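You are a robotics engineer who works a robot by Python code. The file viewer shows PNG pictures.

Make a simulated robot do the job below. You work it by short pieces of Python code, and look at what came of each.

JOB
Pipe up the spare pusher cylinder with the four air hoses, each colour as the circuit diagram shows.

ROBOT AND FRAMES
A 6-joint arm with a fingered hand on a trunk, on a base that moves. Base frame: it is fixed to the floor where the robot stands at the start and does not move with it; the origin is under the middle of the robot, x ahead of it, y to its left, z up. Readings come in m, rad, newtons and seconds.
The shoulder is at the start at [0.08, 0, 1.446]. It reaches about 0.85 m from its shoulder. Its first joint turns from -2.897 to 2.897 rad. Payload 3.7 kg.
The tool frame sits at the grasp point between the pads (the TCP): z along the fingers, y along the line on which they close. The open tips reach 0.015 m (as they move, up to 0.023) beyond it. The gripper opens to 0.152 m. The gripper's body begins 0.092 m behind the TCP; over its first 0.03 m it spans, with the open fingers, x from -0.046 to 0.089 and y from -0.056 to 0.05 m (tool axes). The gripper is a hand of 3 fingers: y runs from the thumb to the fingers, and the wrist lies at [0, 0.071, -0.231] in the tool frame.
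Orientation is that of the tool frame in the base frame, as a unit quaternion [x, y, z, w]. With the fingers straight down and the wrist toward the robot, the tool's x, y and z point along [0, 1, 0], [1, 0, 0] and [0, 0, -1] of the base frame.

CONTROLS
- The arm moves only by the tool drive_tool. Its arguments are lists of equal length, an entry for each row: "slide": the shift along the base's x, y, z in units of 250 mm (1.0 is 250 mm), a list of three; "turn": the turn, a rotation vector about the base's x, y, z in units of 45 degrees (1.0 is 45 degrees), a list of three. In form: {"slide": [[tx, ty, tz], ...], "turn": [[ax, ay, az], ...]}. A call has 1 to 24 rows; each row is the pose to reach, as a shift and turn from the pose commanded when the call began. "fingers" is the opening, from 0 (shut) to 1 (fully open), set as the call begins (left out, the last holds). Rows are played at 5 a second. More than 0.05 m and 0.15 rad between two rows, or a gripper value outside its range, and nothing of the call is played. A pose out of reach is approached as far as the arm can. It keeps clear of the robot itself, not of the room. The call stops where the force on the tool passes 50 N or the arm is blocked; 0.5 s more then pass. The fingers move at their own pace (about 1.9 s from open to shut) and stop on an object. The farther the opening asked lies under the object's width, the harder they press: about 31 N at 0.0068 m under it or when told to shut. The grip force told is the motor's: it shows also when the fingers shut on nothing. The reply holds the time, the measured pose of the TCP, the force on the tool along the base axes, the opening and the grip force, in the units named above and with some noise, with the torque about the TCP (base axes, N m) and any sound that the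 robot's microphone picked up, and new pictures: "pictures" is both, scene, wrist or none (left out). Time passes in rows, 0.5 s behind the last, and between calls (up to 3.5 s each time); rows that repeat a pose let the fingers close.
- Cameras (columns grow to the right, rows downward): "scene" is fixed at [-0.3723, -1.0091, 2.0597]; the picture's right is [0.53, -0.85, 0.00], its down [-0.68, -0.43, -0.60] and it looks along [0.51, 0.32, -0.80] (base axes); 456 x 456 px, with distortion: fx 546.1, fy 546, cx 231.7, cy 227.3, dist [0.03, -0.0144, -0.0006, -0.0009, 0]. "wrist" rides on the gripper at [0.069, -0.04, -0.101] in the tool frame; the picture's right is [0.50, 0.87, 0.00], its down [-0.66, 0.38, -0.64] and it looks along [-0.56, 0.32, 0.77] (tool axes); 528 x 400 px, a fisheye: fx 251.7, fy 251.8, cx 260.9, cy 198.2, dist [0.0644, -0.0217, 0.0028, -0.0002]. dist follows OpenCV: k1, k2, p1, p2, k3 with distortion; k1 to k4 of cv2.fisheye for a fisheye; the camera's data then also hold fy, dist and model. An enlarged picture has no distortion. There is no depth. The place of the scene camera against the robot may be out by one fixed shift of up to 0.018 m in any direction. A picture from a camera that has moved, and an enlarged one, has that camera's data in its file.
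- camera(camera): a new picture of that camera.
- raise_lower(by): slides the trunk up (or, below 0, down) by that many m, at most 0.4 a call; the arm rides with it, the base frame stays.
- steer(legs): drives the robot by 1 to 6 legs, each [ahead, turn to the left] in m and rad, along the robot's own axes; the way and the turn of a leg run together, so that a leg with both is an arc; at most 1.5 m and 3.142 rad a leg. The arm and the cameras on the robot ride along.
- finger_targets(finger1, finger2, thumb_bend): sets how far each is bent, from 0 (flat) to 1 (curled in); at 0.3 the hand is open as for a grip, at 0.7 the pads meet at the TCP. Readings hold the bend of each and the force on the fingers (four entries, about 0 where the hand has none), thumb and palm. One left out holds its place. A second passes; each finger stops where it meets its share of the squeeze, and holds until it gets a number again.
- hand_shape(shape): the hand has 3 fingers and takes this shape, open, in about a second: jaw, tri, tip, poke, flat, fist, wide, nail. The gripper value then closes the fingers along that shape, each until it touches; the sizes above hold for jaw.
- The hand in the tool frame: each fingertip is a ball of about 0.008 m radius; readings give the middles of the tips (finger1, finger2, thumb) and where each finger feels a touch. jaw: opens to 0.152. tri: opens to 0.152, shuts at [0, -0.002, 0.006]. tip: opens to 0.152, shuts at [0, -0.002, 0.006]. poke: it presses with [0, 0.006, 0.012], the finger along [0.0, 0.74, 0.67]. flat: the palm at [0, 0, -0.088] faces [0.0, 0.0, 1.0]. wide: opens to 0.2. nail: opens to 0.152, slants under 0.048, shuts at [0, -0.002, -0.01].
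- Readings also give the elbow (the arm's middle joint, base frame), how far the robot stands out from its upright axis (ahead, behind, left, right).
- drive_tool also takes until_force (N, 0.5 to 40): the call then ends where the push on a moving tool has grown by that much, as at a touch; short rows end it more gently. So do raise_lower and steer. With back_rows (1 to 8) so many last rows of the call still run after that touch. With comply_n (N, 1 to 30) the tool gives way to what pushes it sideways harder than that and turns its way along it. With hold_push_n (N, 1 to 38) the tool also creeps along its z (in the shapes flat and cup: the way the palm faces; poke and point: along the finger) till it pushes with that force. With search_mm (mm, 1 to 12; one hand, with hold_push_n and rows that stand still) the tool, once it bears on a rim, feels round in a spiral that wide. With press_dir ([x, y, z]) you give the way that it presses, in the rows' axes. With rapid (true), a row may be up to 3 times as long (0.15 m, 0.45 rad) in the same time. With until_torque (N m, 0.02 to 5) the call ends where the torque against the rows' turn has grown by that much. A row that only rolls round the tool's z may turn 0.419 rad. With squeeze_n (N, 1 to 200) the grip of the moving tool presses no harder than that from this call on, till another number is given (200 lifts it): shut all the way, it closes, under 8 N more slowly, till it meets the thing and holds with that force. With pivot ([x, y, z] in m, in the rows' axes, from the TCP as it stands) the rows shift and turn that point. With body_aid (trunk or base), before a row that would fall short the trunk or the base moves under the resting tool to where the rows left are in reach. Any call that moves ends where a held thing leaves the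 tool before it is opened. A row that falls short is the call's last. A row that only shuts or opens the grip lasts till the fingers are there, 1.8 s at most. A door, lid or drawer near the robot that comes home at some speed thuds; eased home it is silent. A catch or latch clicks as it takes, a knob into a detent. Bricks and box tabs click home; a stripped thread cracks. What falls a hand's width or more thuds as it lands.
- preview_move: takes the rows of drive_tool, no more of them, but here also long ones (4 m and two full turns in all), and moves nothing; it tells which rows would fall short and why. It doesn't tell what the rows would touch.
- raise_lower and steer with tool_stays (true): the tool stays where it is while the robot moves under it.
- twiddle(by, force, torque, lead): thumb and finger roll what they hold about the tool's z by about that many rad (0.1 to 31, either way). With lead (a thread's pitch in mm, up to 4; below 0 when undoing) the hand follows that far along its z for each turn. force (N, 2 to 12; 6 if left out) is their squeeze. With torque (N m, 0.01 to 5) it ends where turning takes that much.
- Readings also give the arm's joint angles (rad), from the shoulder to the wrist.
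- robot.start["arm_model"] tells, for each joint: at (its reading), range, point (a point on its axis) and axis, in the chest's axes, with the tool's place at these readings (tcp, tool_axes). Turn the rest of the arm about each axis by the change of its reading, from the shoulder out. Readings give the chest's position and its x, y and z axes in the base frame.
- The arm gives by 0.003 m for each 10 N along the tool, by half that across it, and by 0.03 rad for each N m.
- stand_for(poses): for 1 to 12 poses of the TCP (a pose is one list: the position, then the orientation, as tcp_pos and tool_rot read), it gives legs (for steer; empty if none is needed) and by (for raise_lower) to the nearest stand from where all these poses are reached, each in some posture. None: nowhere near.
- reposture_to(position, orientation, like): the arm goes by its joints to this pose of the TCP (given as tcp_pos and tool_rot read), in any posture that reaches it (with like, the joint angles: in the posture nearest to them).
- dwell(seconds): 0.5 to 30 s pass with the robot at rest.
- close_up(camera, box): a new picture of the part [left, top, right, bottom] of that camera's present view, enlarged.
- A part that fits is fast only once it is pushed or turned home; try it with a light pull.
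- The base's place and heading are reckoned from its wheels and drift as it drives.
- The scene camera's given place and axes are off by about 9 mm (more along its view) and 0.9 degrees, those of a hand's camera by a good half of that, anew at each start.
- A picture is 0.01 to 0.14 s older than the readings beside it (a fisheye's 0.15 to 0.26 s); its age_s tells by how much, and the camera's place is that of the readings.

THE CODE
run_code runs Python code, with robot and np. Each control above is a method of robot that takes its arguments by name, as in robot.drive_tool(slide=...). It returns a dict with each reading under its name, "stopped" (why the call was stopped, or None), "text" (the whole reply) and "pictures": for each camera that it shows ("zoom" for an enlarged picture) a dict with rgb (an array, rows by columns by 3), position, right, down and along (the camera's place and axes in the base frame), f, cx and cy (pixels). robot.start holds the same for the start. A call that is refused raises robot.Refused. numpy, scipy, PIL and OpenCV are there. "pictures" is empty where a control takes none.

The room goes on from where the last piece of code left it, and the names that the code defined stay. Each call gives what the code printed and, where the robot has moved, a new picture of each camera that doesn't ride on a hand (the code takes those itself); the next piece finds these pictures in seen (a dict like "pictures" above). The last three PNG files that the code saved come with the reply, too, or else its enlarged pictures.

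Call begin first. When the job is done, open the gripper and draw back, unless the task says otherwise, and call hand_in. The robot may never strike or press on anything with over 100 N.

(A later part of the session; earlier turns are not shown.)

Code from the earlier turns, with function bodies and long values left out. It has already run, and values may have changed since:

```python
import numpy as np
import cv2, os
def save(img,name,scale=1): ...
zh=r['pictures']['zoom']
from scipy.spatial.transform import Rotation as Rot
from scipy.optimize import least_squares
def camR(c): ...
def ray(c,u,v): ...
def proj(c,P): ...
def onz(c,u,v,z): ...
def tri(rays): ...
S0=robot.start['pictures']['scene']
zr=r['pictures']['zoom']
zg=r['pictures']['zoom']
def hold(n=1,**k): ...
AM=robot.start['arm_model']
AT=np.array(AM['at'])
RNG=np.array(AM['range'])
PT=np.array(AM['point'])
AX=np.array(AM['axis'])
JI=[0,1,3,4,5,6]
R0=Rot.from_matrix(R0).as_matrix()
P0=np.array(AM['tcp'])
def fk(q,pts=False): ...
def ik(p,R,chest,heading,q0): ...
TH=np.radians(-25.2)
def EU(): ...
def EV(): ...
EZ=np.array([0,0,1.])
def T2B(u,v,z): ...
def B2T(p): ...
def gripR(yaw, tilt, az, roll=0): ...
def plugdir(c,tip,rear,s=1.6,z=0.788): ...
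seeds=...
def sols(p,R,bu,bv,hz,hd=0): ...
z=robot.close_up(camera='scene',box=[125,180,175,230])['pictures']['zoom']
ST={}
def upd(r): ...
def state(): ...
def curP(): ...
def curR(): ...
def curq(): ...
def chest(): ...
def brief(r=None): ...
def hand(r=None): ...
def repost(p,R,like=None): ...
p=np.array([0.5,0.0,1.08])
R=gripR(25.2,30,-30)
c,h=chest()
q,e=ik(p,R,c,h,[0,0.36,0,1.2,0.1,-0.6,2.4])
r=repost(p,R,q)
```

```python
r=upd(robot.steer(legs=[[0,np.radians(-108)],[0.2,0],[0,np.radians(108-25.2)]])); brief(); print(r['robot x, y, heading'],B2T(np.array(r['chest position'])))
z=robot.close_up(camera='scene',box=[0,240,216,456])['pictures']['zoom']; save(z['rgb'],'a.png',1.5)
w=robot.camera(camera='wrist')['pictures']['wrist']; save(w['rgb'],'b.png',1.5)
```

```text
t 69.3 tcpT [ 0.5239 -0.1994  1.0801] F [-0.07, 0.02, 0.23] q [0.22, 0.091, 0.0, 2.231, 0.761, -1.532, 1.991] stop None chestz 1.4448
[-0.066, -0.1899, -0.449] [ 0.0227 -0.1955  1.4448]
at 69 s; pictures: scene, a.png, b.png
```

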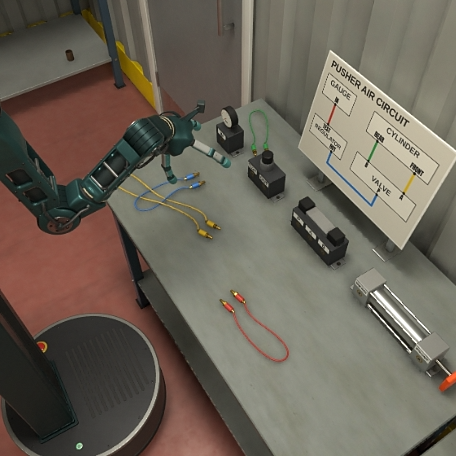

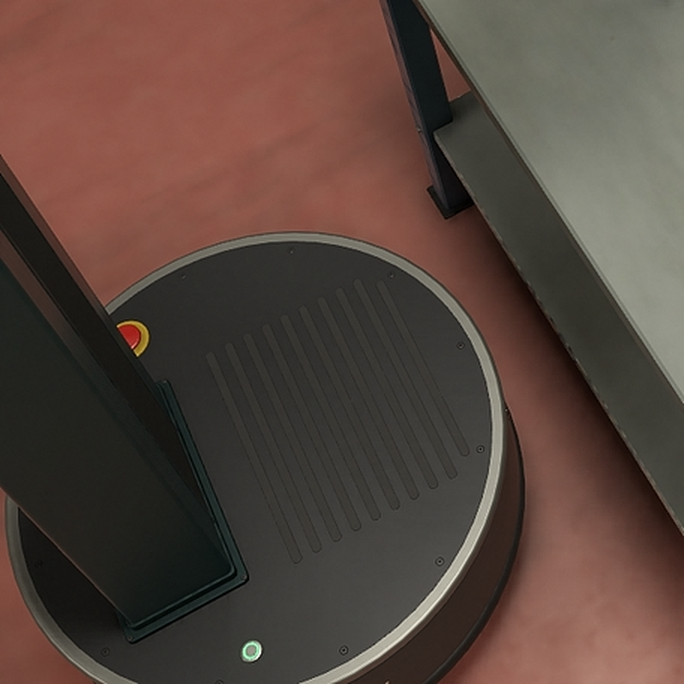

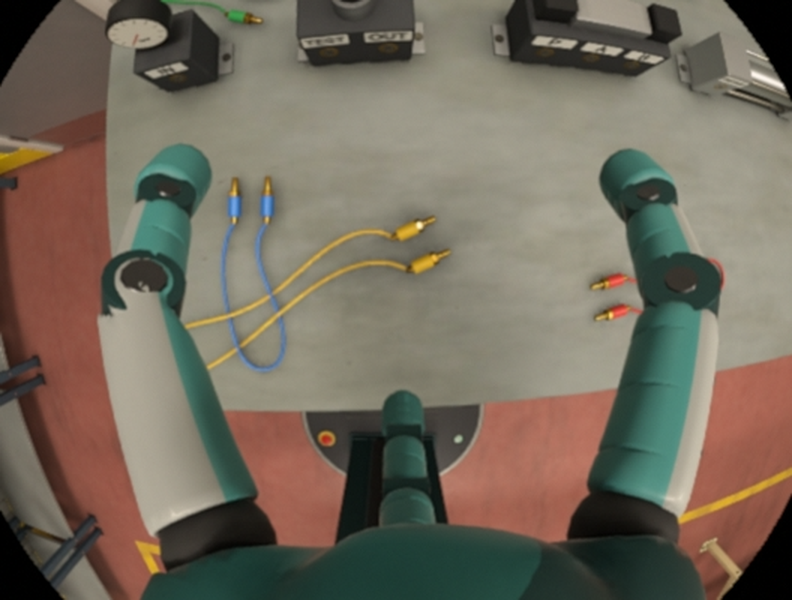

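```python
def plan_line(p,R,q0=None,p0=None,R0_=None,c=None,n=None):
    q=curq() if q0 is None else q0
    p0=curP() if p0 is None else p0; Ra=curR() if R0_ is None else R0_
    cc,h=chest(); c=cc if c is None else c
    rv=Rot.from_matrix(R@Ra.T).as_rotvec()
    n=n or max(1,int(np.ceil(max(np.linalg.norm(p-p0)/0.04,np.linalg.norm(rv)/0.12))))
    minel=9;worst=0;jump=0
    for i in range(1,n+1):
        s=i/n; q2,e=ik(p0+(p-p0)*s,Rot.from_rotvec(rv*s).as_matrix()@Ra,c,h,q)
        jump=max(jump,np.abs(q2-q).max()); q=q2; worst=max(worst,e)
        pts=fk(q,True)[2]; minel=min(minel,pts[2][2]+c[2])
    return q,worst,jump,minel
def rows_to(p,R,step=0.03,astep=0.1,pivot=None):
    p0=curP(); rv=Rot.from_matrix(R@curR().T).as_rotvec(); d=p-p0
    n=max(1,int(np.ceil(max(np.linalg.norm(d)/step,np.linalg.norm(rv)/astep))))
    return d,rv,n
def goto(p,R=None,step=0.03,astep=0.1,check=True,settle=1,**k):
    R=curR() if R is None else R; p=np.array(p,float)
    if check:
        q,e,j,el=plan_line(p,R)
        if e>2e-3 or j>0.7 or el<0.88: raise Exception(f'bad path e={e:.4f} jump={j:.2f} elbow={el:.3f} q={q}')
    while True:
        d,rv,n=rows_to(p,R,step,astep); m=min(n,22)
        ss=[(i+1)/n for i in range(m)]
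        if m==n: ss+=[1.0]*settle
        r=upd(robot.drive_tool(slide=[list(map(float,d*s/0.25)) for s in ss],turn=[list(map(float,rv*s/(np.pi/4))) for s in ss],**k))
        if r['stopped'] or m==n: break
    if r['stopped']: print('STOPPED',r['stopped'])
    return r
def trunk(z,stay=False):
    by=z-ST['chest position'][2]
    k=dict(tool_stays=True) if stay else {}
    return upd(robot.raise_lower(by=float(by),**k))
def wcam():
    r=robot.camera(camera='wrist'); upd(r) ; w=r['pictures']['wrist']; w['Rt']=curR(); w['Pt']=curP(); return w
r=robot.camera(camera='wrist'); print(r.keys())
for i in range(4):
    state(); w=wcam(); print(curP(),curR().T@(w['position']-curP()), curR().T@w['along'],w['position'])
r=trunk(1.27); brief()
```

```text
dict_keys(['stopped', 'text', 'taken', 'pictures'])
[ 0.3892 -0.4036  1.0801] [ 0.0691 -0.0405 -0.1009] [-0.5546  0.3221  0.7673] [ 0.4067 -0.4113  1.2075]
[ 0.3891 -0.4037  1.0802] [ 0.0691 -0.0405 -0.1008] [-0.5546  0.3221  0.7673] [ 0.4066 -0.4114  1.2075]
[ 0.3891 -0.4037  1.0801] [ 0.0691 -0.0405 -0.1009] [-0.5546  0.322   0.7672] [ 0.4066 -0.4114  1.2075]
[ 0.3891 -0.4037  1.0801] [ 0.0691 -0.0405 -0.1009] [-0.5546  0.322   0.7672] [ 0.4066 -0.4114  1.2075]
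t 74.0 tcpT [ 0.5246 -0.1988  0.904 ] F [-0.15, -0.31, -0.05] q [0.222, 0.091, 0.0, 2.231, 0.763, -1.532, 1.991] stop None chestz 1.2702
at 74 s; pictures: scene
```

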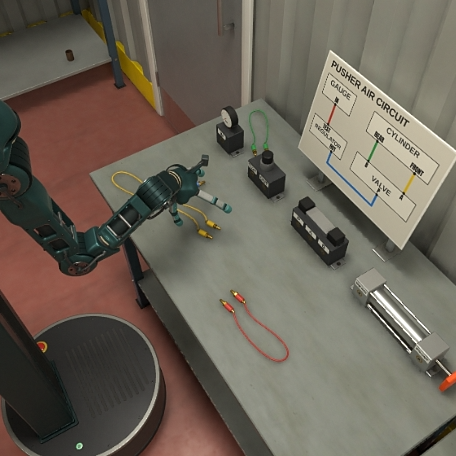

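```python
def fing(wait=1.0,**k):
    r=upd(robot.finger_targets(**{a:float(b) for a,b in k.items()}))
    if wait: r=upd(robot.dwell(seconds=wait))
    return r
def zoomat(w,P,size=88):
    u,v=proj(w,P); h=size/2
    u=np.clip(u,h,528-h); v=np.clip(v,h,400-h)
    z=robot.close_up(camera='wrist',box=[float(u-h),float(v-h),float(u+h),float(v+h)])['pictures']['zoom']
    z['Rt']=w['Rt']; z['Pt']=w['Pt']; return z
def tile(ims,name,cols=3,scale=1):
    H=max(i.shape[0] for i in ims); W=max(i.shape[1] for i in ims); rows=(len(ims)+cols-1)//cols
    out=np.zeros((H*rows,W*min(cols,len(ims)),3),np.uint8)
    for k,i in enumerate(ims): out[k//cols*H:k//cols*H+i.shape[0],k%cols*W:k%cols*W+i.shape[1]]=i
    save(out,name,scale)
fing(finger2=1.0,wait=2); hand()
goto(T2B(0.62,-0.2,0.88),gripR(0,45,-30)); brief()
w=wcam(); save(w['rgb'],'a.png',1.5)
PORT=dict(IN=T2B(.766,.036,.81),TEST=T2B(.766,-.142,.81),OUT=T2B(.766,-.196,.81),P=T2B(.766,-.375,.81),A=T2B(.766,-.43,.81),B=T2B(.766,-.484,.81),REAR=T2B(.766,-.639,.81),FRONT=T2B(.766,-.86,.81))
zs=[zoomat(w,PORT[k]) for k in ['IN','TEST','OUT','P']]
print({a:b for a,b in zs[1].items() if a!='rgb'},zs[1]['rgb'].shape)
tile([z['rgb'] for z in zs],'b.png',2,1.3)
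```

```text
bend [0.3, 1.0, 0.31] ff [0.0, 0.1, 0.1, 0.0, 0.0, 0.0] tips [[0.0718, 0.0418, 0.006], [0.0177, -0.0112, -0.0471], [0.0001, -0.084, 0.0062]] gf 0.1
t 78.6 tcpT [ 0.6196 -0.2008  0.8822] F [0.04, -0.2, -0.12] q [0.188, 0.14, 0.0, 1.876, 0.89, -1.105, 1.611] stop None chestz 1.2702
{'position': array([ 0.4615, -0.4394,  1.01  ]), 'right': array([-0.4302, -0.9027, -0.0009]), 'down': array([-0.8993,  0.4287, -0.0865]), 'along': array([ 0.0785, -0.0365, -0.9962]), 'f': 961.1, 'cx': 562.1, 'cy': 950.9, 'age_s': 0.227, 'Rt': array([[ 0.3364, -0.6916,  0.6392],
       [-0.7146, -0.6295, -0.3051],
       [ 0.6133, -0.3541, -0.706 ]]), 'Pt': array([ 0.4751, -0.4455,  0.8822])} (528, 528, 3)
at 79 s; pictures: scene, a.png, b.png
```

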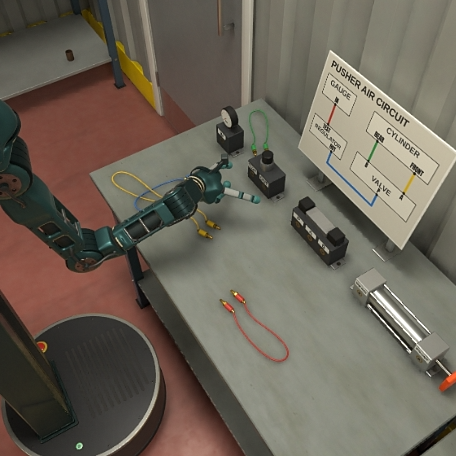

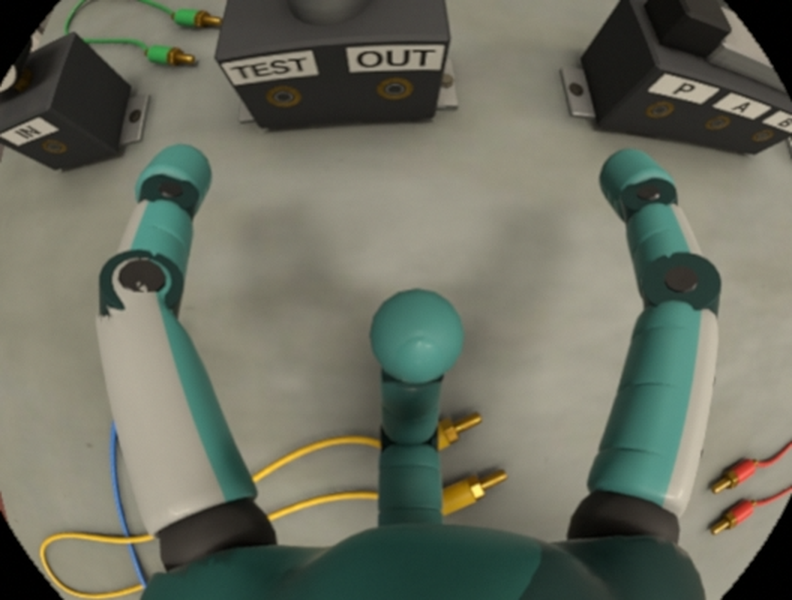

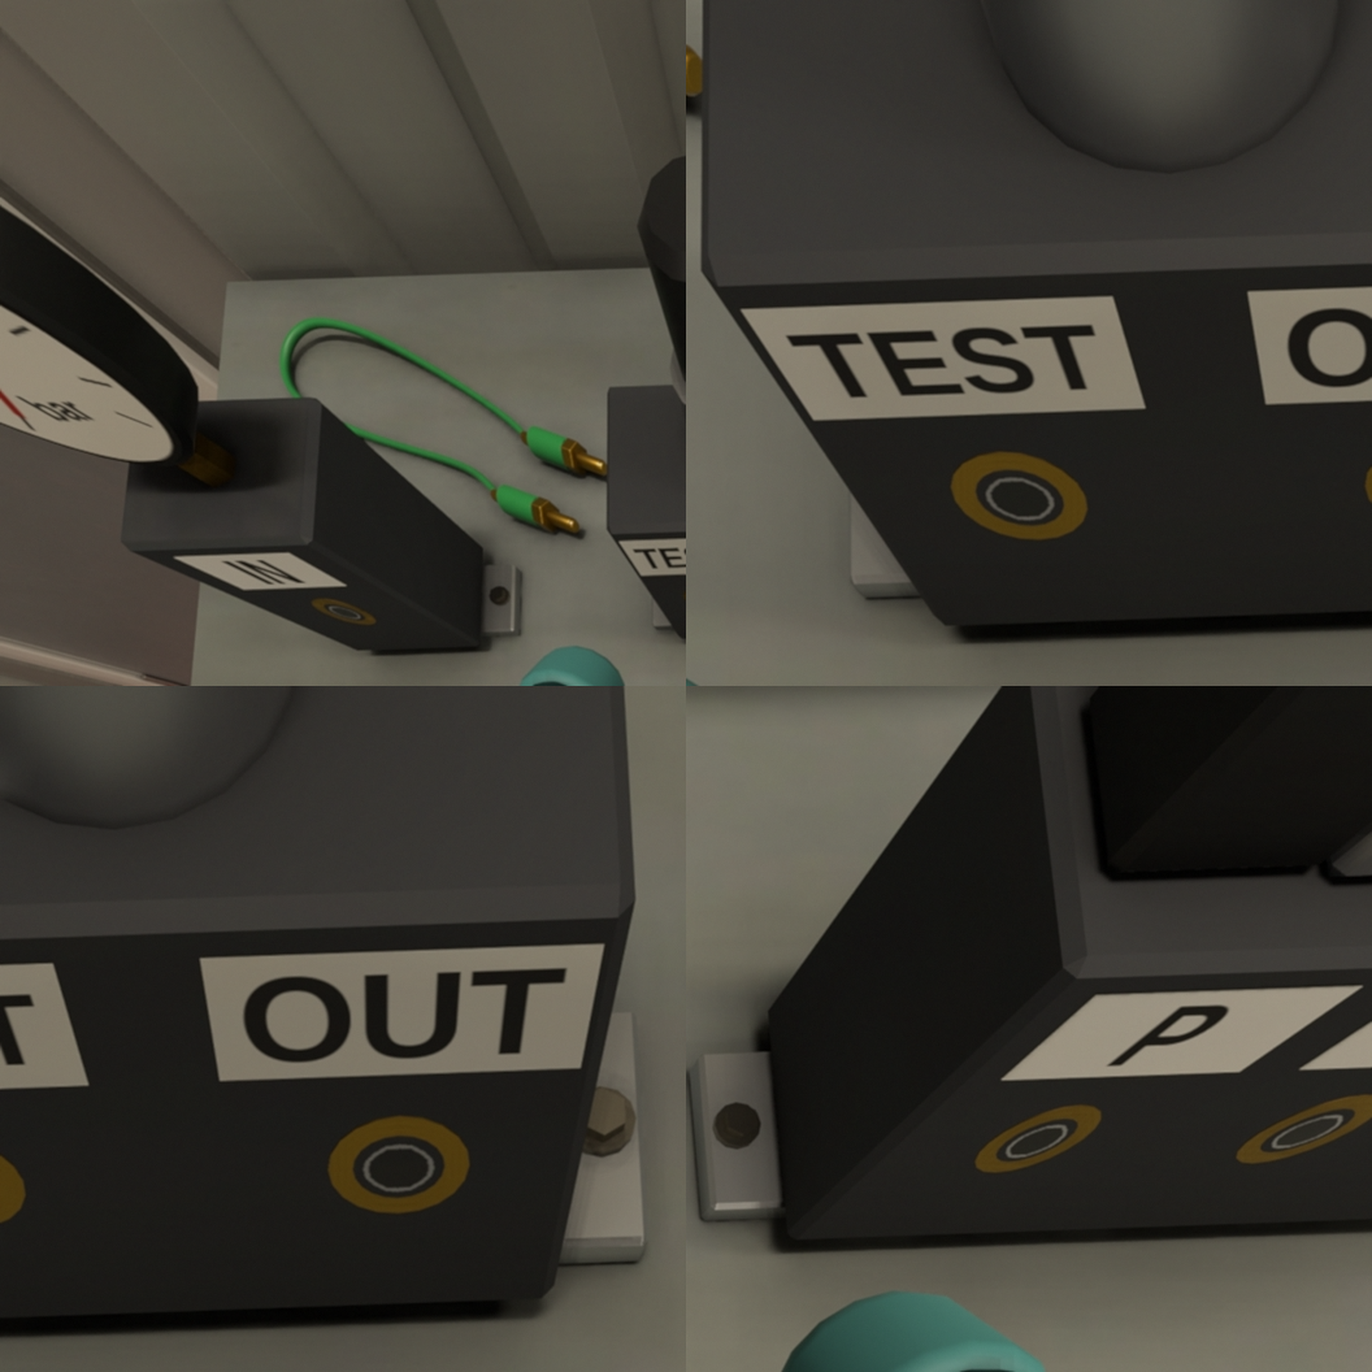

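```python
def ring(z,guess,maxd=160):
    im=cv2.GaussianBlur(z['rgb'].astype(np.float32),(0,0),1.0)
    s=(im[...,0]-im[...,2]); 
    g=proj(z,guess)
    m=((s>22)&(im[...,2]<0.55*im[...,0])&(im[...,1]>0.55*im[...,0])).astype(np.uint8)
    m=cv2.morphologyEx(m,cv2.MORPH_CLOSE,np.ones((3,3),np.uint8))
    cs,hi=cv2.findContours(m,cv2.RETR_EXTERNAL,cv2.CHAIN_APPROX_NONE)
    best=None
    for c in cs:
        if len(c)<40: continue
        e=cv2.fitEllipse(c); A=np.pi*e[1][0]*e[1][1]/4; a=cv2.contourArea(c)
        x,y,ww,hh=cv2.boundingRect(c)
        if x<=1 or y<=1 or x+ww>=m.shape[1]-1 or y+hh>=m.shape[0]-1: continue
        if abs(a/A-1)>0.04: continue
        if m[int(e[0][1]),int(e[0][0])]: continue
        d=np.hypot(*(np.array(e[0])-g))
        if d<maxd and (best is None or d<best[0]): best=(d,e,c[:,0,:].astype(float))
    return best
OBS=[]
def observe(keys,show=None):
    w=wcam(); ims=[]
    for k in keys:
        u,v=proj(w,PORT[k])
        if not(25<u<503 and 15<v<385) or np.hypot(u-261,v-198)>285: continue
        z=zoomat(w,PORT[k]); b=ring(z,PORT[k]); im=z['rgb'].copy()
        if b:
            OBS.append((k,{a:c for a,c in z.items() if a!='rgb'},b[1],b[2])); cv2.ellipse(im,b[1],(0,255,0),1)
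        cv2.putText(im,k,(5,25),0,1,(255,0,0),2); ims.append(cv2.resize(im,(264,264)))
    return ims
allims=observe(['IN','TEST','OUT','P','A','B'])
for (u,v,zz,yaw,tilt,roll) in [(0.68,-0.17,0.87,0,50,0),(0.66,-0.30,0.89,25,55,0),(0.66,-0.08,0.90,-25,50,0),(0.68,0.0,0.88,-5,50,0),(0.66,-0.1,0.93,0,45,-25),(0.66,-0.28,0.92,0,45,25),(0.68,-0.40,0.88,0,50,0),(0.66,-0.30,0.89,-35,50,0),(0.72,-0.28,0.95,0,35,0)]:
    try: goto(T2B(u,v,zz),gripR(yaw,tilt,-30,roll))
    except Exception as e: print(e); continue
    state(); brief()
    allims+=observe(['IN','TEST','OUT','P','A','B'])
print(len(OBS)); tile(allims,'a.png',8,0.8)
```

```text
t 80.3 tcpT [ 0.6799 -0.1713  0.8676] F [0.09, -0.2, -0.21] q [0.087, 0.248, 0.0, 1.613, 0.953, -0.887, 1.447] stop None chestz 1.2702
t 82.3 tcpT [ 0.66   -0.3001  0.8906] F [-0.25, -0.19, 0.38] q [0.555, 0.52, 0.0, 1.187, 1.401, -1.628, 0.895] stop None chestz 1.2702
t 85.2 tcpT [ 0.6588 -0.079   0.9022] F [-0.13, 0.25, 0.01] q [-0.405, 0.267, 0.0, 1.709, -0.333, -0.689, 2.704] stop None chestz 1.2702
t 86.8 tcpT [0.6817 0.0003 0.8789] F [-0.01, 0.3, 0.19] q [-0.4, 0.323, 0.0, 1.539, 0.241, -0.553, 2.149] stop None chestz 1.2702
t 88.9 tcpT [ 0.66   -0.0998  0.9308] F [-0.06, 0.01, -0.38] q [-0.269, 0.339, 0.0, 1.841, 0.18, -1.173, 1.859] stop None chestz 1.2702
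t 91.9 tcpT [ 0.661  -0.2804  0.9195] F [0.32, 0.13, 0.37] q [0.487, 0.384, 0.0, 1.511, 1.395, -1.232, 1.587] stop None chestz 1.2702
t 94.0 tcpT [ 0.6781 -0.3996  0.8793] F [0.18, 0.09, 0.14] q [0.606, 0.506, 0.0, 1.241, 1.251, -1.285, 1.077] stop None chestz 1.2702
t 96.4 tcpT [ 0.6618 -0.3015  0.8905] F [0.2, -0.32, -0.08] q [0.103, 0.211, 0.0, 1.752, 0.182, -0.651, 2.213] stop None chestz 1.2702
t 98.7 tcpT [ 0.7184 -0.2783  0.9514] F [0.39, 0.37, 0.07] q [0.3, 0.635, 0.0, 1.457, 0.873, -1.354, 1.721] stop None chestz 1.2702
27
at 99 s; pictures: scene, a.png
```

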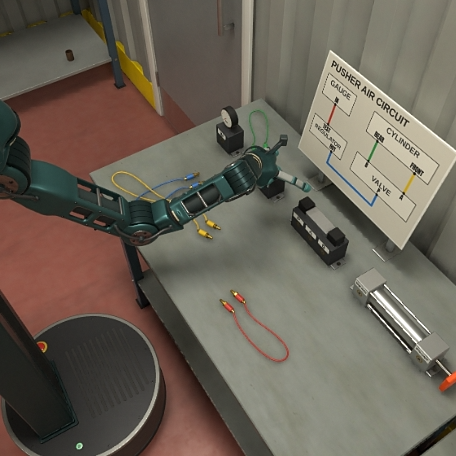

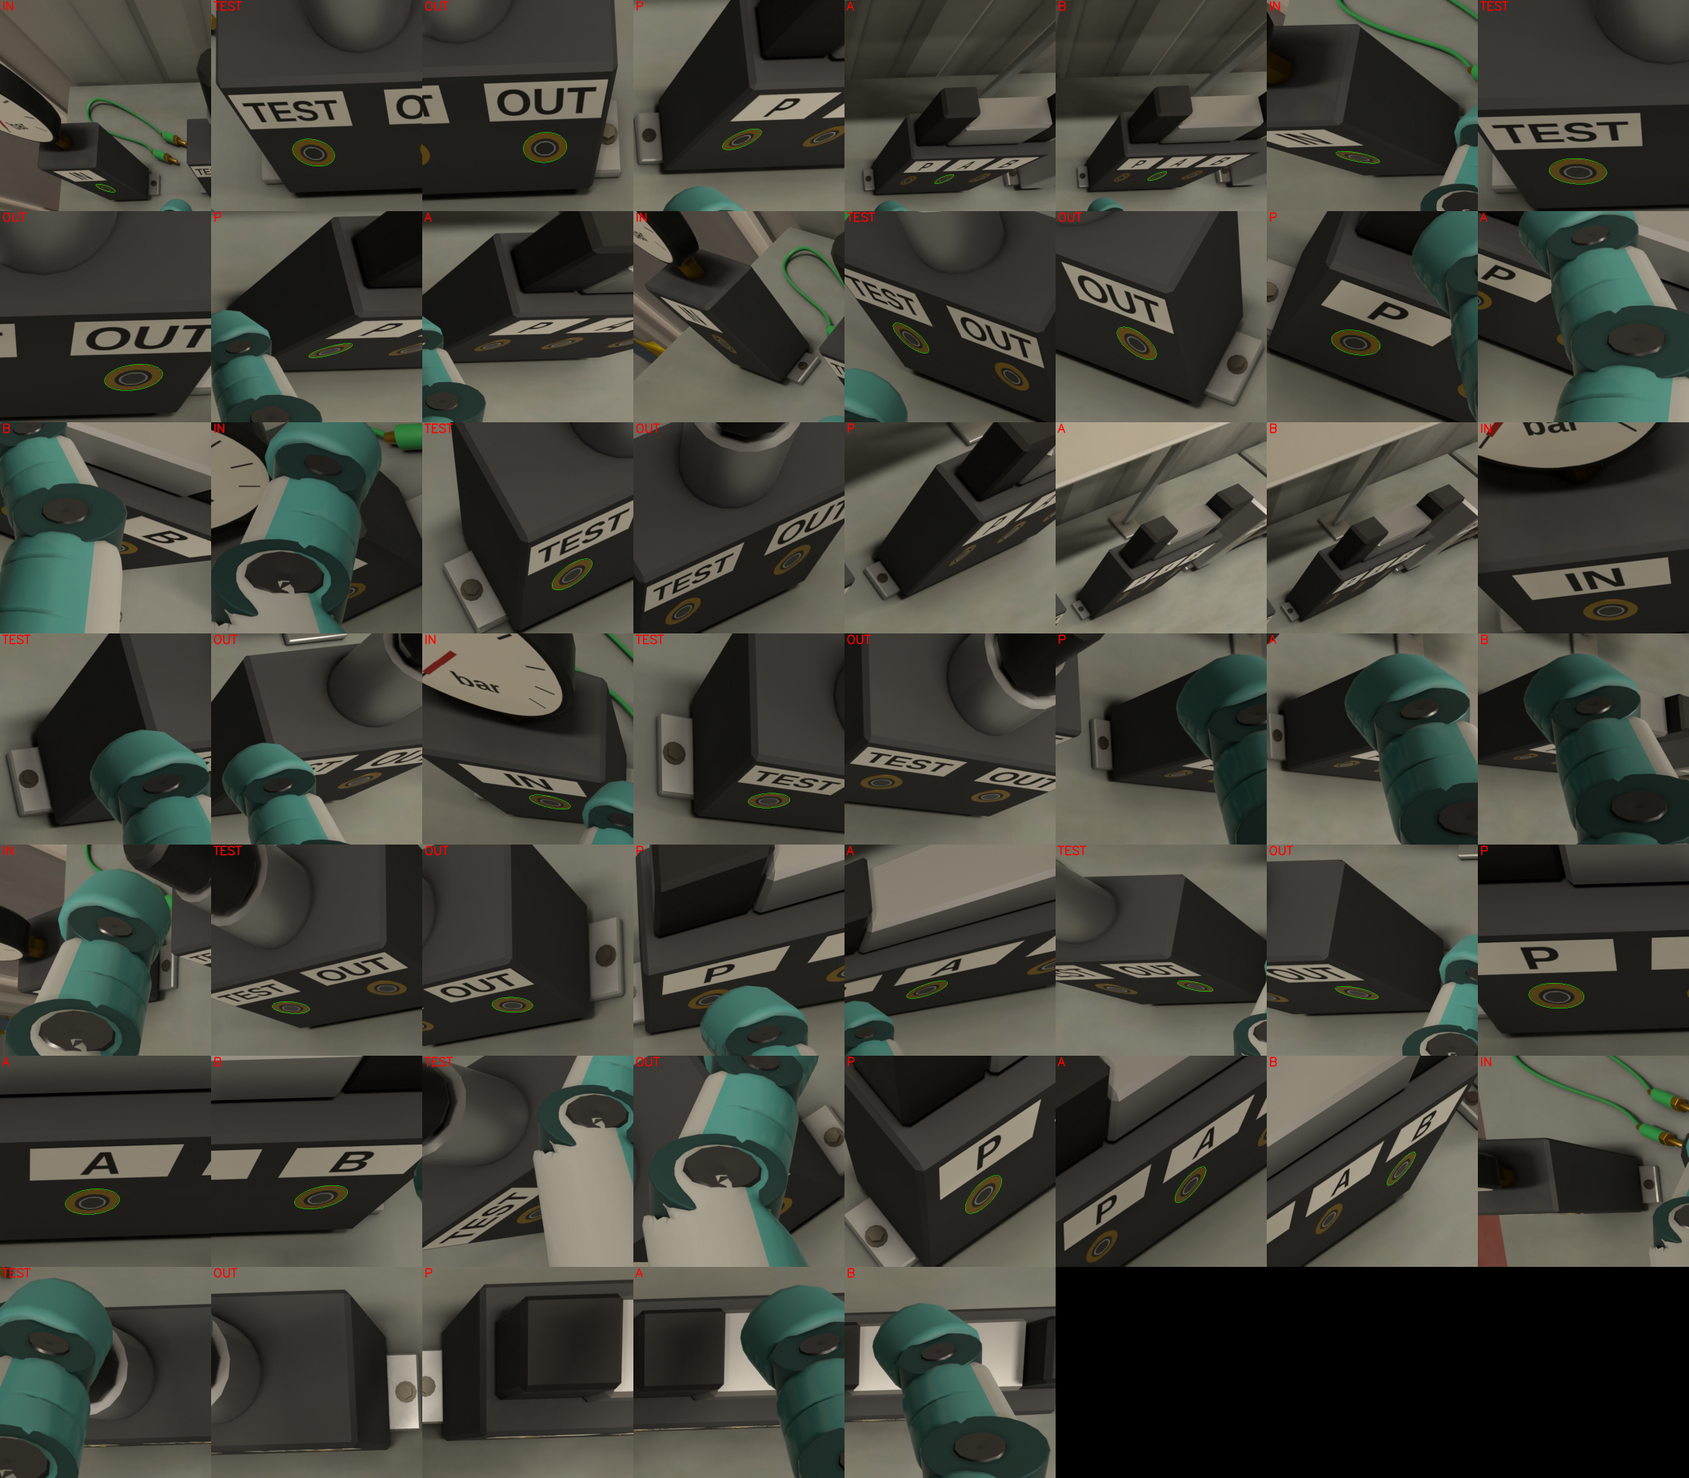

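```python
CAL=np.zeros(6)
def corr(z,cal=None):
    cal=CAL if cal is None else cal
    Rt=z['Rt']; D=Rt@Rot.from_rotvec(cal[3:]).as_matrix()@Rt.T
    c={k:v for k,v in z.items()}
    c['position']=z['position']+Rt@cal[:3]
    for k in ('right','down','along'): c[k]=D@z[k]
    return c
def bundle(obs,keys,fixcal=False,prior=True):
    x0=np.r_[CAL,np.concatenate([PORT[k] for k in keys])]
    def res(x):
        out=[]
        for k,z,e,c in obs:
            o,d=ray(corr(z,CAL if fixcal else x[:6]),*e[0]); P=x[6+3*keys.index(k):9+3*keys.index(k)]
            out+=list(np.cross(P-o,d)*1000)
        out+=list(x[:3]/0.005*0.3)+list(x[3:6]/0.008*0.3)
        return np.array(out)
    s=least_squares(res,x0,loss='soft_l1',f_scale=0.5)
    return s.x,np.linalg.norm(res(s.x)[:-6].reshape(-1,3),axis=1),s
keys=['IN','TEST','OUT','P','A','B']
x,rs,s=bundle(OBS,keys)
print([(o[0],round(r_,2)) for o,r_ in zip(OBS,rs)])
good=[o for o,r_ in zip(OBS,rs) if r_<5]
x,rs,s=bundle(good,keys)
print([(o[0],float(round(r_,2))) for o,r_ in zip(good,rs)])
print(x[:6]); cov=np.linalg.inv(s.jac.T@s.jac); print(np.sqrt(np.diag(cov))[:9]*0.4)
for i,k in enumerate(keys): print(k,B2T(x[6+3*i:9+3*i]))
```

```text
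[('IN', np.float64(0.07)), ('TEST', np.float64(0.17)), ('OUT', np.float64(0.39)), ('P', np.float64(0.26)), ('A', np.float64(0.33)), ('B', np.float64(15.06)), ('IN', np.float64(0.43)), ('TEST', np.float64(0.4)), ('OUT', np.float64(0.36)), ('P', np.float64(0.67)), ('TEST', np.float64(0.36)), ('OUT', np.float64(0.67)), ('P', np.float64(1.62)), ('TEST', np.float64(0.61)), ('IN', np.float64(0.4)), ('TEST', np.float64(0.8)), ('TEST', np.float64(0.96)), ('OUT', np.float64(0.7)), ('A', np.float64(1.43)), ('TEST', np.float64(39.84)), ('OUT', np.float64(1.24)), ('P', np.float64(0.48)), ('A', np.float64(0.12)), ('B', np.float64(0.03)), ('P', np.float64(0.33)), ('A', np.float64(0.46)), ('B', np.float64(23.29))]
[('IN', 0.19), ('TEST', 0.27), ('OUT', 0.45), ('P', 0.14), ('A', 0.22), ('IN', 0.59), ('TEST', 0.47), ('OUT', 0.33), ('P', 0.79), ('TEST', 0.28), ('OUT', 0.23), ('P', 0.69), ('TEST', 0.43), ('IN', 0.36), ('TEST', 0.53), ('TEST', 1.12), ('OUT', 1.0), ('A', 1.32), ('OUT', 0.59), ('P', 0.6), ('A', 0.19), ('B', 0.0), ('P', 0.25), ('A', 0.41)]
[-0.0015 -0.0068 -0.0021 -0.0047 -0.0026 -0.0023]
code14:27: RuntimeWarning: invalid value encountered in sqrt
  print(x[:6]); cov=np.linalg.inv(s.jac.T@s.jac); print(np.sqrt(np.diag(cov))[:9]*0.4)
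[0.001  0.001  0.0008 0.0034 0.0037 0.0017 0.0009 0.0007 0.001 ]
IN [0.722  0.0316 0.8404]
TEST [ 0.7282 -0.1372  0.8396]
OUT [ 0.7303 -0.1971  0.8397]
P [ 0.7349 -0.3623  0.8407]
A [ 0.7365 -0.4165  0.8417]
B [ 0.755  -0.4863  0.8089]
at 99 s; pictures: none, as the robot has not moved
```

```python
CAL=x[:6].copy()
for i,k in enumerate(keys): PORT[k]=x[6+3*i:9+3*i].copy()
PORT['B']=PORT['A']+(PORT['A']-PORT['P'])
# re-associate
O2=[]
for k,z,e,c in OBS:
    o,d=ray(corr(z),*e[0]); kk=min(keys,key=lambda a:np.linalg.norm(np.cross(PORT[a]-o,d))); O2.append((kk,z,e,c))
x,rs,s=bundle(O2,keys); print([(o[0],float(round(r_,2))) for o,r_ in zip(O2,rs)]); print(x[:6])
CAL=x[:6].copy()
for i,k in enumerate(keys): PORT[k]=x[6+3*i:9+3*i].copy()
A_=np.array([PORT[k] for k in keys]); d=np.linalg.svd(A_[:,:2]-A_[:,:2].mean(0))[2][0]; d=d*np.sign(d[1]); TH=np.arctan2(-d[0],d[1]); print(np.degrees(TH))
for k in keys: print(k,B2T(PORT[k]))
# ring radius
for k,z,e,c in O2[:12]:
    zc_=corr(z); pts=[]
    for p in c[::4]:
        o,d=ray(zc_,*p); t=((PORT[k]-o)@EU())/(d@EU()); pts.append(B2T(o+t*d-PORT[k])[1:])
    pts=np.array(pts); print(k,np.ptp(pts,axis=0),(pts.max(0)+pts.min(0))/2)
goto(T2B(0.60,-0.26,0.92),gripR(-20,35,-30)); state(); wa=wcam(); save(wa['rgb'],'a.png',1.5)
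```

```text
[('IN', 0.19), ('TEST', 0.29), ('OUT', 0.42), ('P', 0.16), ('A', 0.22), ('A', 0.14), ('IN', 0.62), ('TEST', 0.51), ('OUT', 0.38), ('P', 0.77), ('TEST', 0.28), ('OUT', 0.29), ('P', 0.65), ('TEST', 0.41), ('IN', 0.38), ('TEST', 0.55), ('TEST', 1.16), ('OUT', 1.12), ('A', 1.37), ('OUT', 0.34), ('OUT', 0.38), ('P', 0.61), ('A', 0.17), ('B', 0.1), ('P', 0.22), ('A', 0.33), ('B', 0.1)]
[-0.0017 -0.007  -0.002  -0.0051 -0.0021 -0.0024]
-23.435515789379057
IN [0.7228 0.0093 0.8402]
TEST [ 0.7237 -0.1595  0.8395]
OUT [ 0.7238 -0.2194  0.8396]
P [ 0.7235 -0.3847  0.8406]
A [ 0.7232 -0.4389  0.8418]
B [ 0.7229 -0.493   0.8425]
IN [0.0195 0.019 ] [ 0.0006 -0.0007]
TEST [0.0193 0.0194] [ 0.     -0.0009]
OUT [0.0192 0.0195] [-0.0004 -0.0009]
P [0.0195 0.0193] [-0.0002 -0.0006]
A [0.0197 0.0195] [-0.0002 -0.001 ]
A [0.0188 0.0189] [-0.0005 -0.0006]
IN [0.0191 0.0188] [-0.0014  0.0007]
TEST [0.019  0.0197] [ 0.0005 -0.0002]
OUT [0.0192 0.0196] [ 0.0004 -0.0002]
P [0.0192 0.0193] [0.0021 0.0005]
TEST [0.0193 0.0195] [-0.0004  0.0001]
OUT [0.0193 0.0196] [-0.0003 -0.0003]
at 101 s; pictures: scene, a.png
```

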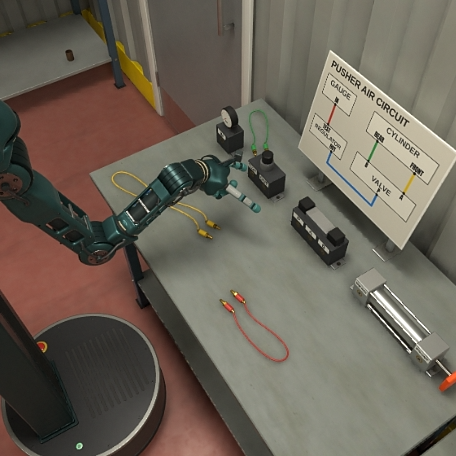

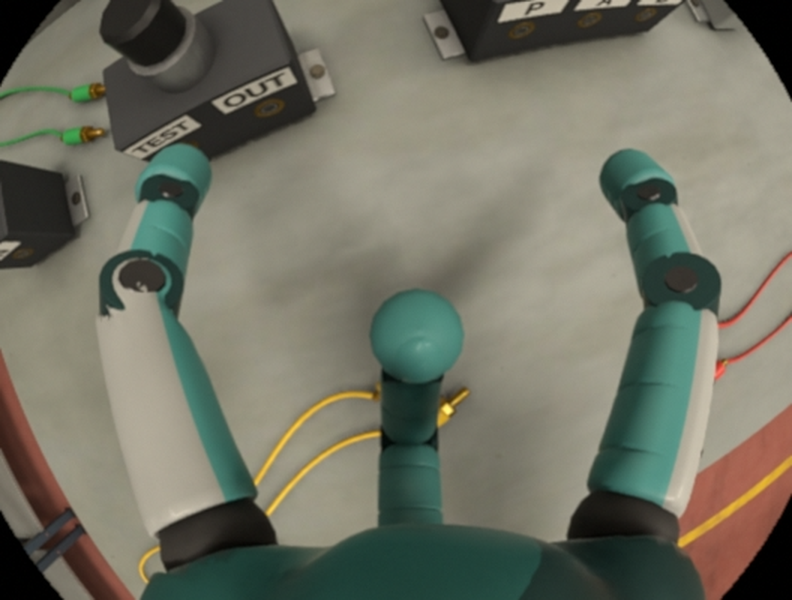

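```python
Bz=[]
G=onz(S0,196,186,0.812)
print(B2T(G))
for (u,v,zz,yaw,tilt,roll) in [(0.54,-0.07,0.88,-5,32,0),(0.55,-0.13,0.89,-5,32,15),(0.52,0.0,0.89,-5,40,-15)]:
    goto(T2B(u,v,zz),gripR(yaw,tilt,-30,roll)); state(); brief()
    w=wcam(); z=zoomat(w,G+T2B(0,0.01,0),130); Bz.append(z)
    if len(Bz)==1: save(w['rgb'],'b.png',1.5)
tile([z['rgb'] for z in Bz],'a.png',3,1)
```

```text
[ 0.5896 -0.1078  0.812 ]
t 103.3 tcpT [ 0.5383 -0.0706  0.8786] F [0.22, -0.1, -0.23] q [-0.318, 0.072, 0.0, 2.108, 0.304, -1.148, 2.307] stop None chestz 1.2702
t 104.8 tcpT [ 0.551  -0.1299  0.8898] F [-0.04, 0.05, -0.5] q [0.037, 0.058, 0.0, 2.086, 0.796, -1.159, 2.114] stop None chestz 1.2702
t 107.2 tcpT [ 0.5186 -0.0006  0.8889] F [-0.02, -0.05, -0.16] q [-0.714, 0.12, 0.0, 2.044, -0.211, -1.148, 2.457] stop None chestz 1.2702
at 107 s; pictures: scene, b.png, a.png
```

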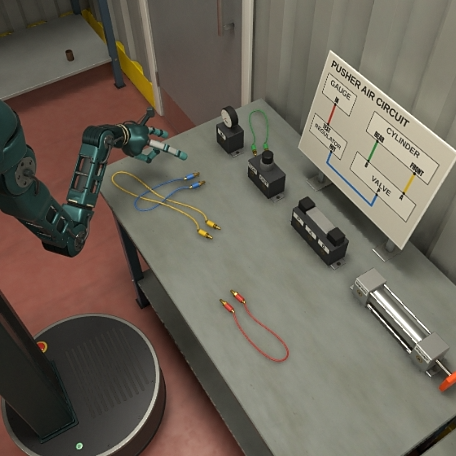

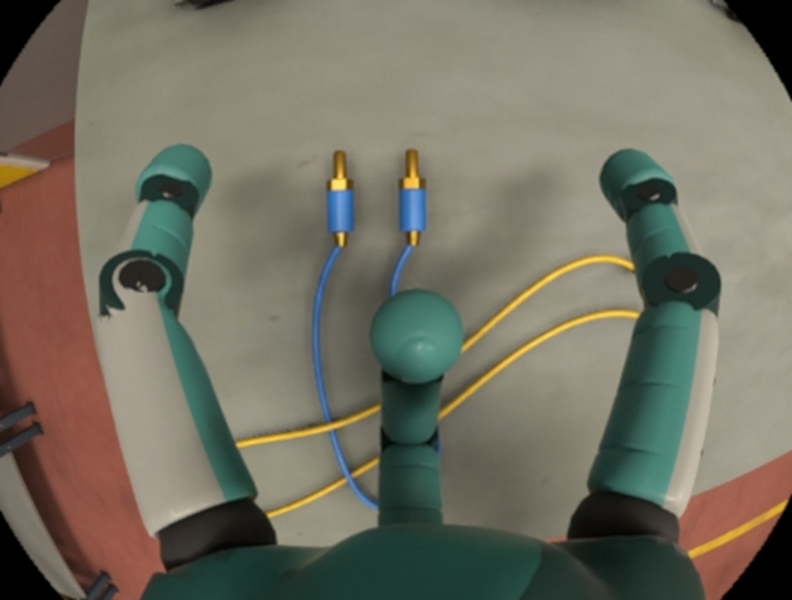

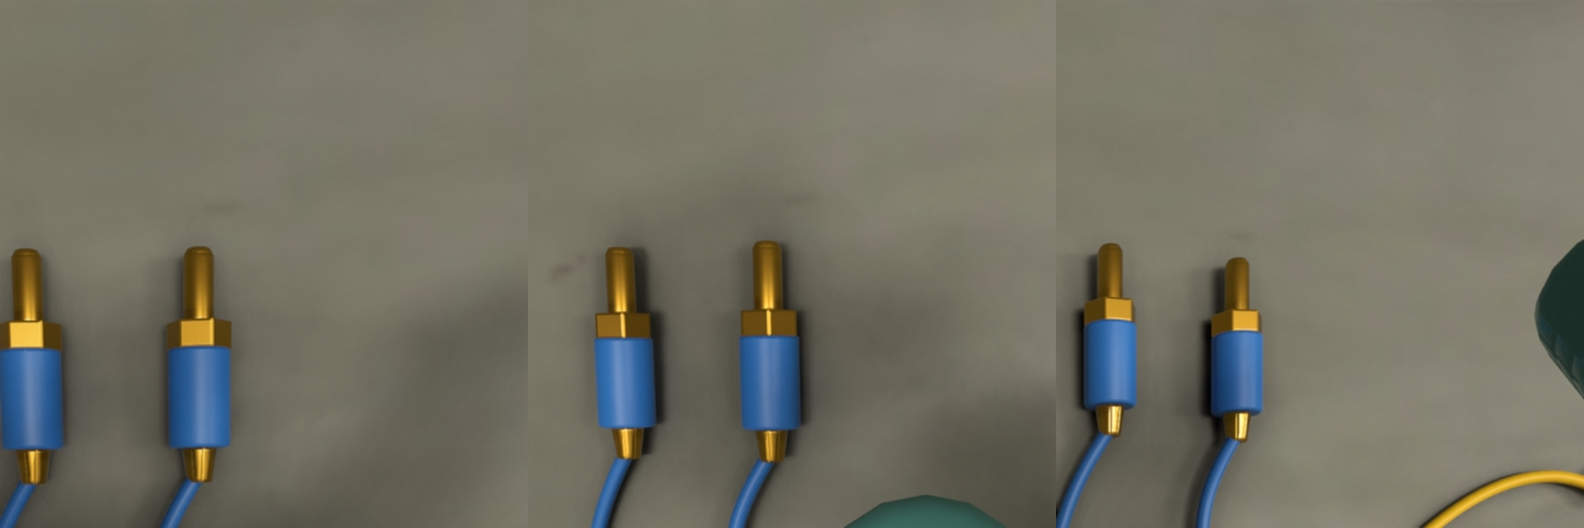

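```python
pts=dict(tip2=[(198.5,248),(767.5-528,242),(1237-1056,259)],rear2=[(200,482),(772-528,461),(1236-1056,440)],tip1=[(26,250),(620-528,248),(1110-1056,244)],rear1=[(34,483),(628-528,458),(1109-1056,434)],
 bf2=[(199,348),(770-528,337),(1237-1056,331)],br2=[(199.5,448),(771-528,430),(1236-1056,413)],hf2=[(199,321),(769-528,311),(1237-1056,311)])
Q={}
for k,v in pts.items():
    P,e=tri([ray(corr(z),*p) for z,p in zip(Bz,v)]); Q[k]=P; print(k,B2T(P),e)
for a,b in [('tip2','rear2'),('tip2','hf2'),('hf2','bf2'),('bf2','br2'),('br2','rear2')]: print(a,b,np.linalg.norm((Q[a]-Q[b])[:2]))
z=corr(Bz[0]); print('dia',np.linalg.norm(onz(z,168,400,Q['tip2'][2])-onz(z,231,400,Q['tip2'][2])),'pin',np.linalg.norm(onz(z,183.5,290,Q['tip2'][2])-onz(z,213.5,290,Q['tip2'][2])))
```

```text
tip2 [ 0.603  -0.0822  0.8065] [0.0004, 0.0012, 0.0015]
rear2 [ 0.5513 -0.0781  0.8057] [0.0005, 0.0012, 0.0016]
tip1 [ 0.6063 -0.0437  0.8063] [0.0005, 0.0012, 0.0017]
rear1 [ 0.5546 -0.0393  0.8055] [0.0005, 0.0012, 0.0016]
bf2 [ 0.5816 -0.0805  0.8066] [0.0005, 0.0018, 0.0023]
br2 [ 0.559  -0.0786  0.8059] [0.0004, 0.0013, 0.0016]
hf2 [ 0.5875 -0.081   0.8067] [0.0006, 0.0016, 0.0021]
tip2 rear2 0.051861159699843326
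tip2 hf2 0.015591509659251535
hf2 bf2 0.005911303000949352
bf2 br2 0.02264750961284796
br2 rear2 0.007711424248931888
dia 0.014449820004264171 pin 0.00676030027377623
at 107 s; pictures: none, as the robot has not moved
```

```python
O3=list(O2); PP=dict(PORT); 
for k in ['tip2','rear2','tip1','rear1']:
    PP[k]=Q[k]
    for z,p in zip(Bz,pts[k]): O3.append((k,{a:c for a,c in z.items() if a!='rgb'},(p,),None))
k3=keys+['tip2','rear2','tip1','rear1']
def corr2(z,cal):
    c=corr(z,cal[:6]); c['f']=z['f']*(1+cal[6]); return c
def bundle2(obs,keys,usef=True):
    x0=np.r_[CAL,0,np.concatenate([PP[k] for k in keys])]
    def res(x):
        out=[]
        for k,z,e,c in obs:
            o,d=ray(corr2(z,x[:7]),*e[0]); P=x[7+3*keys.index(k):10+3*keys.index(k)]
            out+=list(np.cross(P-o,d)*1000)
        out+=list(x[:3]/0.005*0.3)+list(x[3:6]/0.008*0.3)+[x[6]/(0.02 if usef else 1e-5)*0.3]
        return np.array(out)
    s=least_squares(res,x0)
    return s.x,res(s.x)[:-7].reshape(-1,3),s
for uf in (False,True):
    x,rs,s=bundle2(O3,k3,uf); print(x[:7],np.sqrt((rs**2).sum(1).mean()))
    print([(o[0],float(round(np.linalg.norm(r_),2))) for o,r_ in zip(O3,rs)])
    for i,k in enumerate(k3): print(k,B2T(x[7+3*i:10+3*i]))
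for z in Bz: print(z['Rt'].T@(z['position']-z['Pt']),z['Rt'].T@z['along'],z['Rt'].T@z['right'])
```

```text
[-0.0013 -0.0084 -0.0018 -0.0108 -0.0034 -0.001   0.    ] 0.7631016039267392
[('IN', 0.2), ('TEST', 0.29), ('OUT', 0.71), ('P', 0.39), ('A', 0.61), ('A', 0.55), ('IN', 0.69), ('TEST', 0.77), ('OUT', 0.42), ('P', 0.55), ('TEST', 0.37), ('OUT', 0.26), ('P', 0.74), ('TEST', 0.62), ('IN', 0.53), ('TEST', 0.82), ('TEST', 1.06), ('OUT', 0.74), ('A', 1.33), ('OUT', 0.16), ('OUT', 0.17), ('P', 0.69), ('A', 0.33), ('B', 0.25), ('P', 0.1), ('A', 0.33), ('B', 0.25), ('tip2', 0.23), ('tip2', 1.06), ('tip2', 1.28), ('rear2', 0.34), ('rear2', 1.04), ('rear2', 1.34), ('tip1', 0.39), ('tip1', 1.17), ('tip1', 1.54), ('rear1', 0.47), ('rear1', 1.17), ('rear1', 1.41)]
IN [0.7238 0.0096 0.8401]
TEST [ 0.724  -0.1593  0.8397]
OUT [ 0.7244 -0.2191  0.8397]
P [ 0.7232 -0.3844  0.8413]
A [ 0.7229 -0.4387  0.8425]
B [ 0.7226 -0.4927  0.8429]
tip2 [ 0.6031 -0.0821  0.8067]
rear2 [ 0.5514 -0.0778  0.8059]
tip1 [ 0.6065 -0.0436  0.8065]
rear1 [ 0.5548 -0.039   0.8057]
[-0.0005 -0.0086 -0.0035 -0.0084 -0.0016 -0.0005  0.0133] 0.7601944315650225
[('IN', 0.18), ('TEST', 0.2), ('OUT', 0.69), ('P', 0.41), ('A', 0.61), ('A', 0.55), ('IN', 0.67), ('TEST', 0.79), ('OUT', 0.41), ('P', 0.55), ('TEST', 0.39), ('OUT', 0.33), ('P', 0.63), ('TEST', 0.59), ('IN', 0.53), ('TEST', 0.89), ('TEST', 1.02), ('OUT', 0.71), ('A', 1.34), ('OUT', 0.18), ('OUT', 0.18), ('P', 0.66), ('A', 0.37), ('B', 0.23), ('P', 0.16), ('A', 0.32), ('B', 0.23), ('tip2', 0.25), ('tip2', 1.05), ('tip2', 1.27), ('rear2', 0.42), ('rear2', 1.02), ('rear2', 1.38), ('tip1', 0.37), ('tip1', 1.18), ('tip1', 1.53), ('rear1', 0.48), ('rear1', 1.14), ('rear1', 1.42)]
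IN [0.7237 0.0096 0.8401]
TEST [ 0.724  -0.1593  0.8393]
OUT [ 0.7244 -0.2191  0.8395]
P [ 0.7233 -0.3844  0.8408]
A [ 0.7231 -0.4387  0.8419]
B [ 0.7228 -0.4928  0.8424]
tip2 [ 0.603  -0.082   0.8062]
rear2 [ 0.5514 -0.0777  0.8054]
tip1 [ 0.6064 -0.0435  0.8061]
rear1 [ 0.5548 -0.039   0.8052]
[ 0.0689 -0.0394 -0.1001] [-0.5555  0.3233  0.7662] [ 0.5011  0.8654 -0.0021]
[ 0.0685 -0.0398 -0.1017] [-0.5558  0.3225  0.7662] [ 0.5008  0.8655 -0.0009]
[ 0.0705 -0.043  -0.1019] [-0.5581  0.3207  0.7653] [0.4999 0.8662 0.0016]
at 107 s; pictures: none, as the robot has not moved
```

```python
MC=np.array([0.069,-0.040,-0.101]); 
MR=Rot.from_matrix(np.array([[0.5,0.866,0],[-0.664,0.383,-0.643],[-0.557,0.321,0.766]]).T).as_matrix()
def corr3(z,cal):
    Rt=z['Rt']; Rc=Rt@Rot.from_rotvec(cal[3:6]).as_matrix()@MR
    c=dict(z); c['position']=z['Pt']+Rt@(MC+cal[:3]); c['right'],c['down'],c['along']=Rc.T
    c['f']=z['f']*(1+cal[6]); return c
corr2_old=corr2; corr2=corr3
for uf in (False,True):
    x,rs,s=bundle2(O3,k3,uf); print(x[:7],np.sqrt((rs**2).sum(1).mean()))
    print([(o[0],float(round(np.linalg.norm(r_),2))) for o,r_ in zip(O3,rs)])
    for i,k in enumerate(k3): print(k,B2T(x[7+3*i:10+3*i]))
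```

```text
[ 0.0018 -0.0083 -0.0006 -0.011  -0.0124  0.0013  0.    ] 0.7744112688323693
[('IN', 0.75), ('TEST', 0.77), ('OUT', 0.36), ('P', 0.23), ('A', 0.23), ('A', 0.11), ('IN', 0.74), ('TEST', 0.4), ('OUT', 0.34), ('P', 0.98), ('TEST', 1.37), ('OUT', 1.15), ('P', 0.39), ('TEST', 1.81), ('IN', 0.4), ('TEST', 0.78), ('TEST', 0.77), ('OUT', 0.68), ('A', 1.23), ('OUT', 0.4), ('OUT', 0.44), ('P', 0.98), ('A', 0.82), ('B', 0.33), ('P', 1.12), ('A', 0.56), ('B', 0.33), ('tip2', 1.05), ('tip2', 0.47), ('tip2', 0.99), ('rear2', 0.7), ('rear2', 0.39), ('rear2', 0.61), ('tip1', 1.09), ('tip1', 0.53), ('tip1', 0.79), ('rear1', 0.75), ('rear1', 0.35), ('rear1', 0.57)]
IN [0.7253 0.0097 0.8399]
TEST [ 0.7243 -0.1606  0.8404]
OUT [ 0.7246 -0.22    0.8402]
P [ 0.7241 -0.3847  0.8409]
A [ 0.7236 -0.4383  0.8425]
B [ 0.7228 -0.492   0.8428]
tip2 [ 0.6035 -0.0828  0.8077]
rear2 [ 0.5521 -0.0784  0.807 ]
tip1 [ 0.6068 -0.0445  0.8081]
rear1 [ 0.5555 -0.0398  0.8076]
[ 0.003  -0.0086 -0.003  -0.0078 -0.0099  0.0021  0.0185] 0.7696759438669397
[('IN', 0.78), ('TEST', 0.9), ('OUT', 0.38), ('P', 0.24), ('A', 0.24), ('A', 0.12), ('IN', 0.76), ('TEST', 0.41), ('OUT', 0.34), ('P', 0.97), ('TEST', 1.38), ('OUT', 1.26), ('P', 0.24), ('TEST', 1.74), ('IN', 0.4), ('TEST', 0.68), ('TEST', 0.63), ('OUT', 0.68), ('A', 1.22), ('OUT', 0.4), ('OUT', 0.43), ('P', 0.93), ('A', 0.85), ('B', 0.36), ('P', 1.21), ('A', 0.56), ('B', 0.36), ('tip2', 0.99), ('tip2', 0.43), ('tip2', 0.99), ('rear2', 0.62), ('rear2', 0.38), ('rear2', 0.56), ('tip1', 1.1), ('tip1', 0.52), ('tip1', 0.8), ('rear1', 0.73), ('rear1', 0.36), ('rear1', 0.56)]
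IN [0.7252 0.0097 0.8399]
TEST [ 0.7244 -0.1606  0.8399]
OUT [ 0.7245 -0.22    0.8399]
P [ 0.7242 -0.3846  0.8403]
A [ 0.7238 -0.4384  0.8417]
B [ 0.7231 -0.4921  0.8421]
tip2 [ 0.6034 -0.0827  0.8071]
rear2 [ 0.5521 -0.0783  0.8064]
tip1 [ 0.6067 -0.0445  0.8076]
rear1 [ 0.5555 -0.0399  0.807 ]
at 107 s; pictures: none, as the robot has not moved
```

```python
seenp=set()
for k,z,e,c in O3:
    key=tuple(z['Pt'])
    if key in seenp: continue
    seenp.add(key)
    Rc=camR(z); Rn=z['Rt']@MR
    print(B2T(z['Pt']),'dpos mm',B2T(z['position']-z['Pt']-z['Rt']@MC)*1000,'drot mrad',B2T(Rot.from_matrix(Rc@Rn.T).as_rotvec())*1000)
def mk(alpha):
    def f(z,cal):
        a=corr2_old(z,cal); b=corr3(z,cal); c=dict(a)
        for k in ('position','right','down','along'): c[k]=a[k]*(1-alpha)+b[k]*alpha
        return c
    return f
for al in [-0.5,0,0.25,0.5,0.75,1]:
    corr2=mk(al); x,rs,s=bundle2(O3,k3,False); print(al,x[:7],np.sqrt((rs**2).sum(1).mean()))
```

```text
[ 0.6131 -0.2198  0.8822] dpos mm [ 0.3085 -0.5039  0.0107] drot mrad [0.6675 2.2407 0.7326]
[ 0.6743 -0.1922  0.8676] dpos mm [0.629  0.4452 1.9615] drot mrad [0.6256 1.7535 0.2638]
[ 0.6505 -0.3203  0.8906] dpos mm [-0.7009  0.5784  2.5662] drot mrad [-0.8596  0.995  -0.2679]
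[ 0.6561 -0.0992  0.9022] dpos mm [1.1243 1.244  1.1789] drot mrad [1.3658 1.8523 0.9713]
[ 0.6566 -0.1201  0.9308] dpos mm [ 0.6478  0.2563 -0.1017] drot mrad [ 0.0638  2.2915 -2.1822]
[ 0.6521 -0.3007  0.9195] dpos mm [ 0.9255 -0.0572  0.8684] drot mrad [-2.2416  1.5011 -0.4353]
[ 0.6655 -0.4203  0.8793] dpos mm [ 0.9162 -0.8202  2.0169] drot mrad [-0.1591 -0.3748  1.0655]
[ 0.6522 -0.3218  0.8905] dpos mm [-1.0096  0.4778  1.9879] drot mrad [ 1.5714 -0.0493 -0.4551]
[ 0.5383 -0.0706  0.8786] dpos mm [ 0.1136 -0.528  -0.93  ] drot mrad [-2.5462  0.1684  0.1315]
[ 0.551  -0.1299  0.8898] dpos mm [-0.8731  0.0765  0.3108] drot mrad [-1.5681 -0.1469  0.4796]
[ 0.5186 -0.0006  0.8889] dpos mm [1.7781 2.2592 1.9537] drot mrad [1.1871 1.2134 0.6742]
-0.5 [-0.0028 -0.0086 -0.0023 -0.0113  0.0009 -0.0024  0.    ] 1.2137197466628904
0 [-0.0013 -0.0084 -0.0018 -0.0108 -0.0034 -0.001   0.    ] 0.7631016039267392
0.25 [-0.0005 -0.0083 -0.0015 -0.0107 -0.0056 -0.0004  0.    ] 0.6016871835089754
0.5 [ 0.0003 -0.0083 -0.0012 -0.0107 -0.0078  0.0002  0.    ] 0.540033294679328
0.75 [ 0.001  -0.0083 -0.0009 -0.0108 -0.0101  0.0008  0.    ] 0.6090578544589825
1 [ 0.0018 -0.0083 -0.0006 -0.011  -0.0124  0.0013  0.    ] 0.7744112688323693
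at 107 s; pictures: none, as the robot has not moved
```

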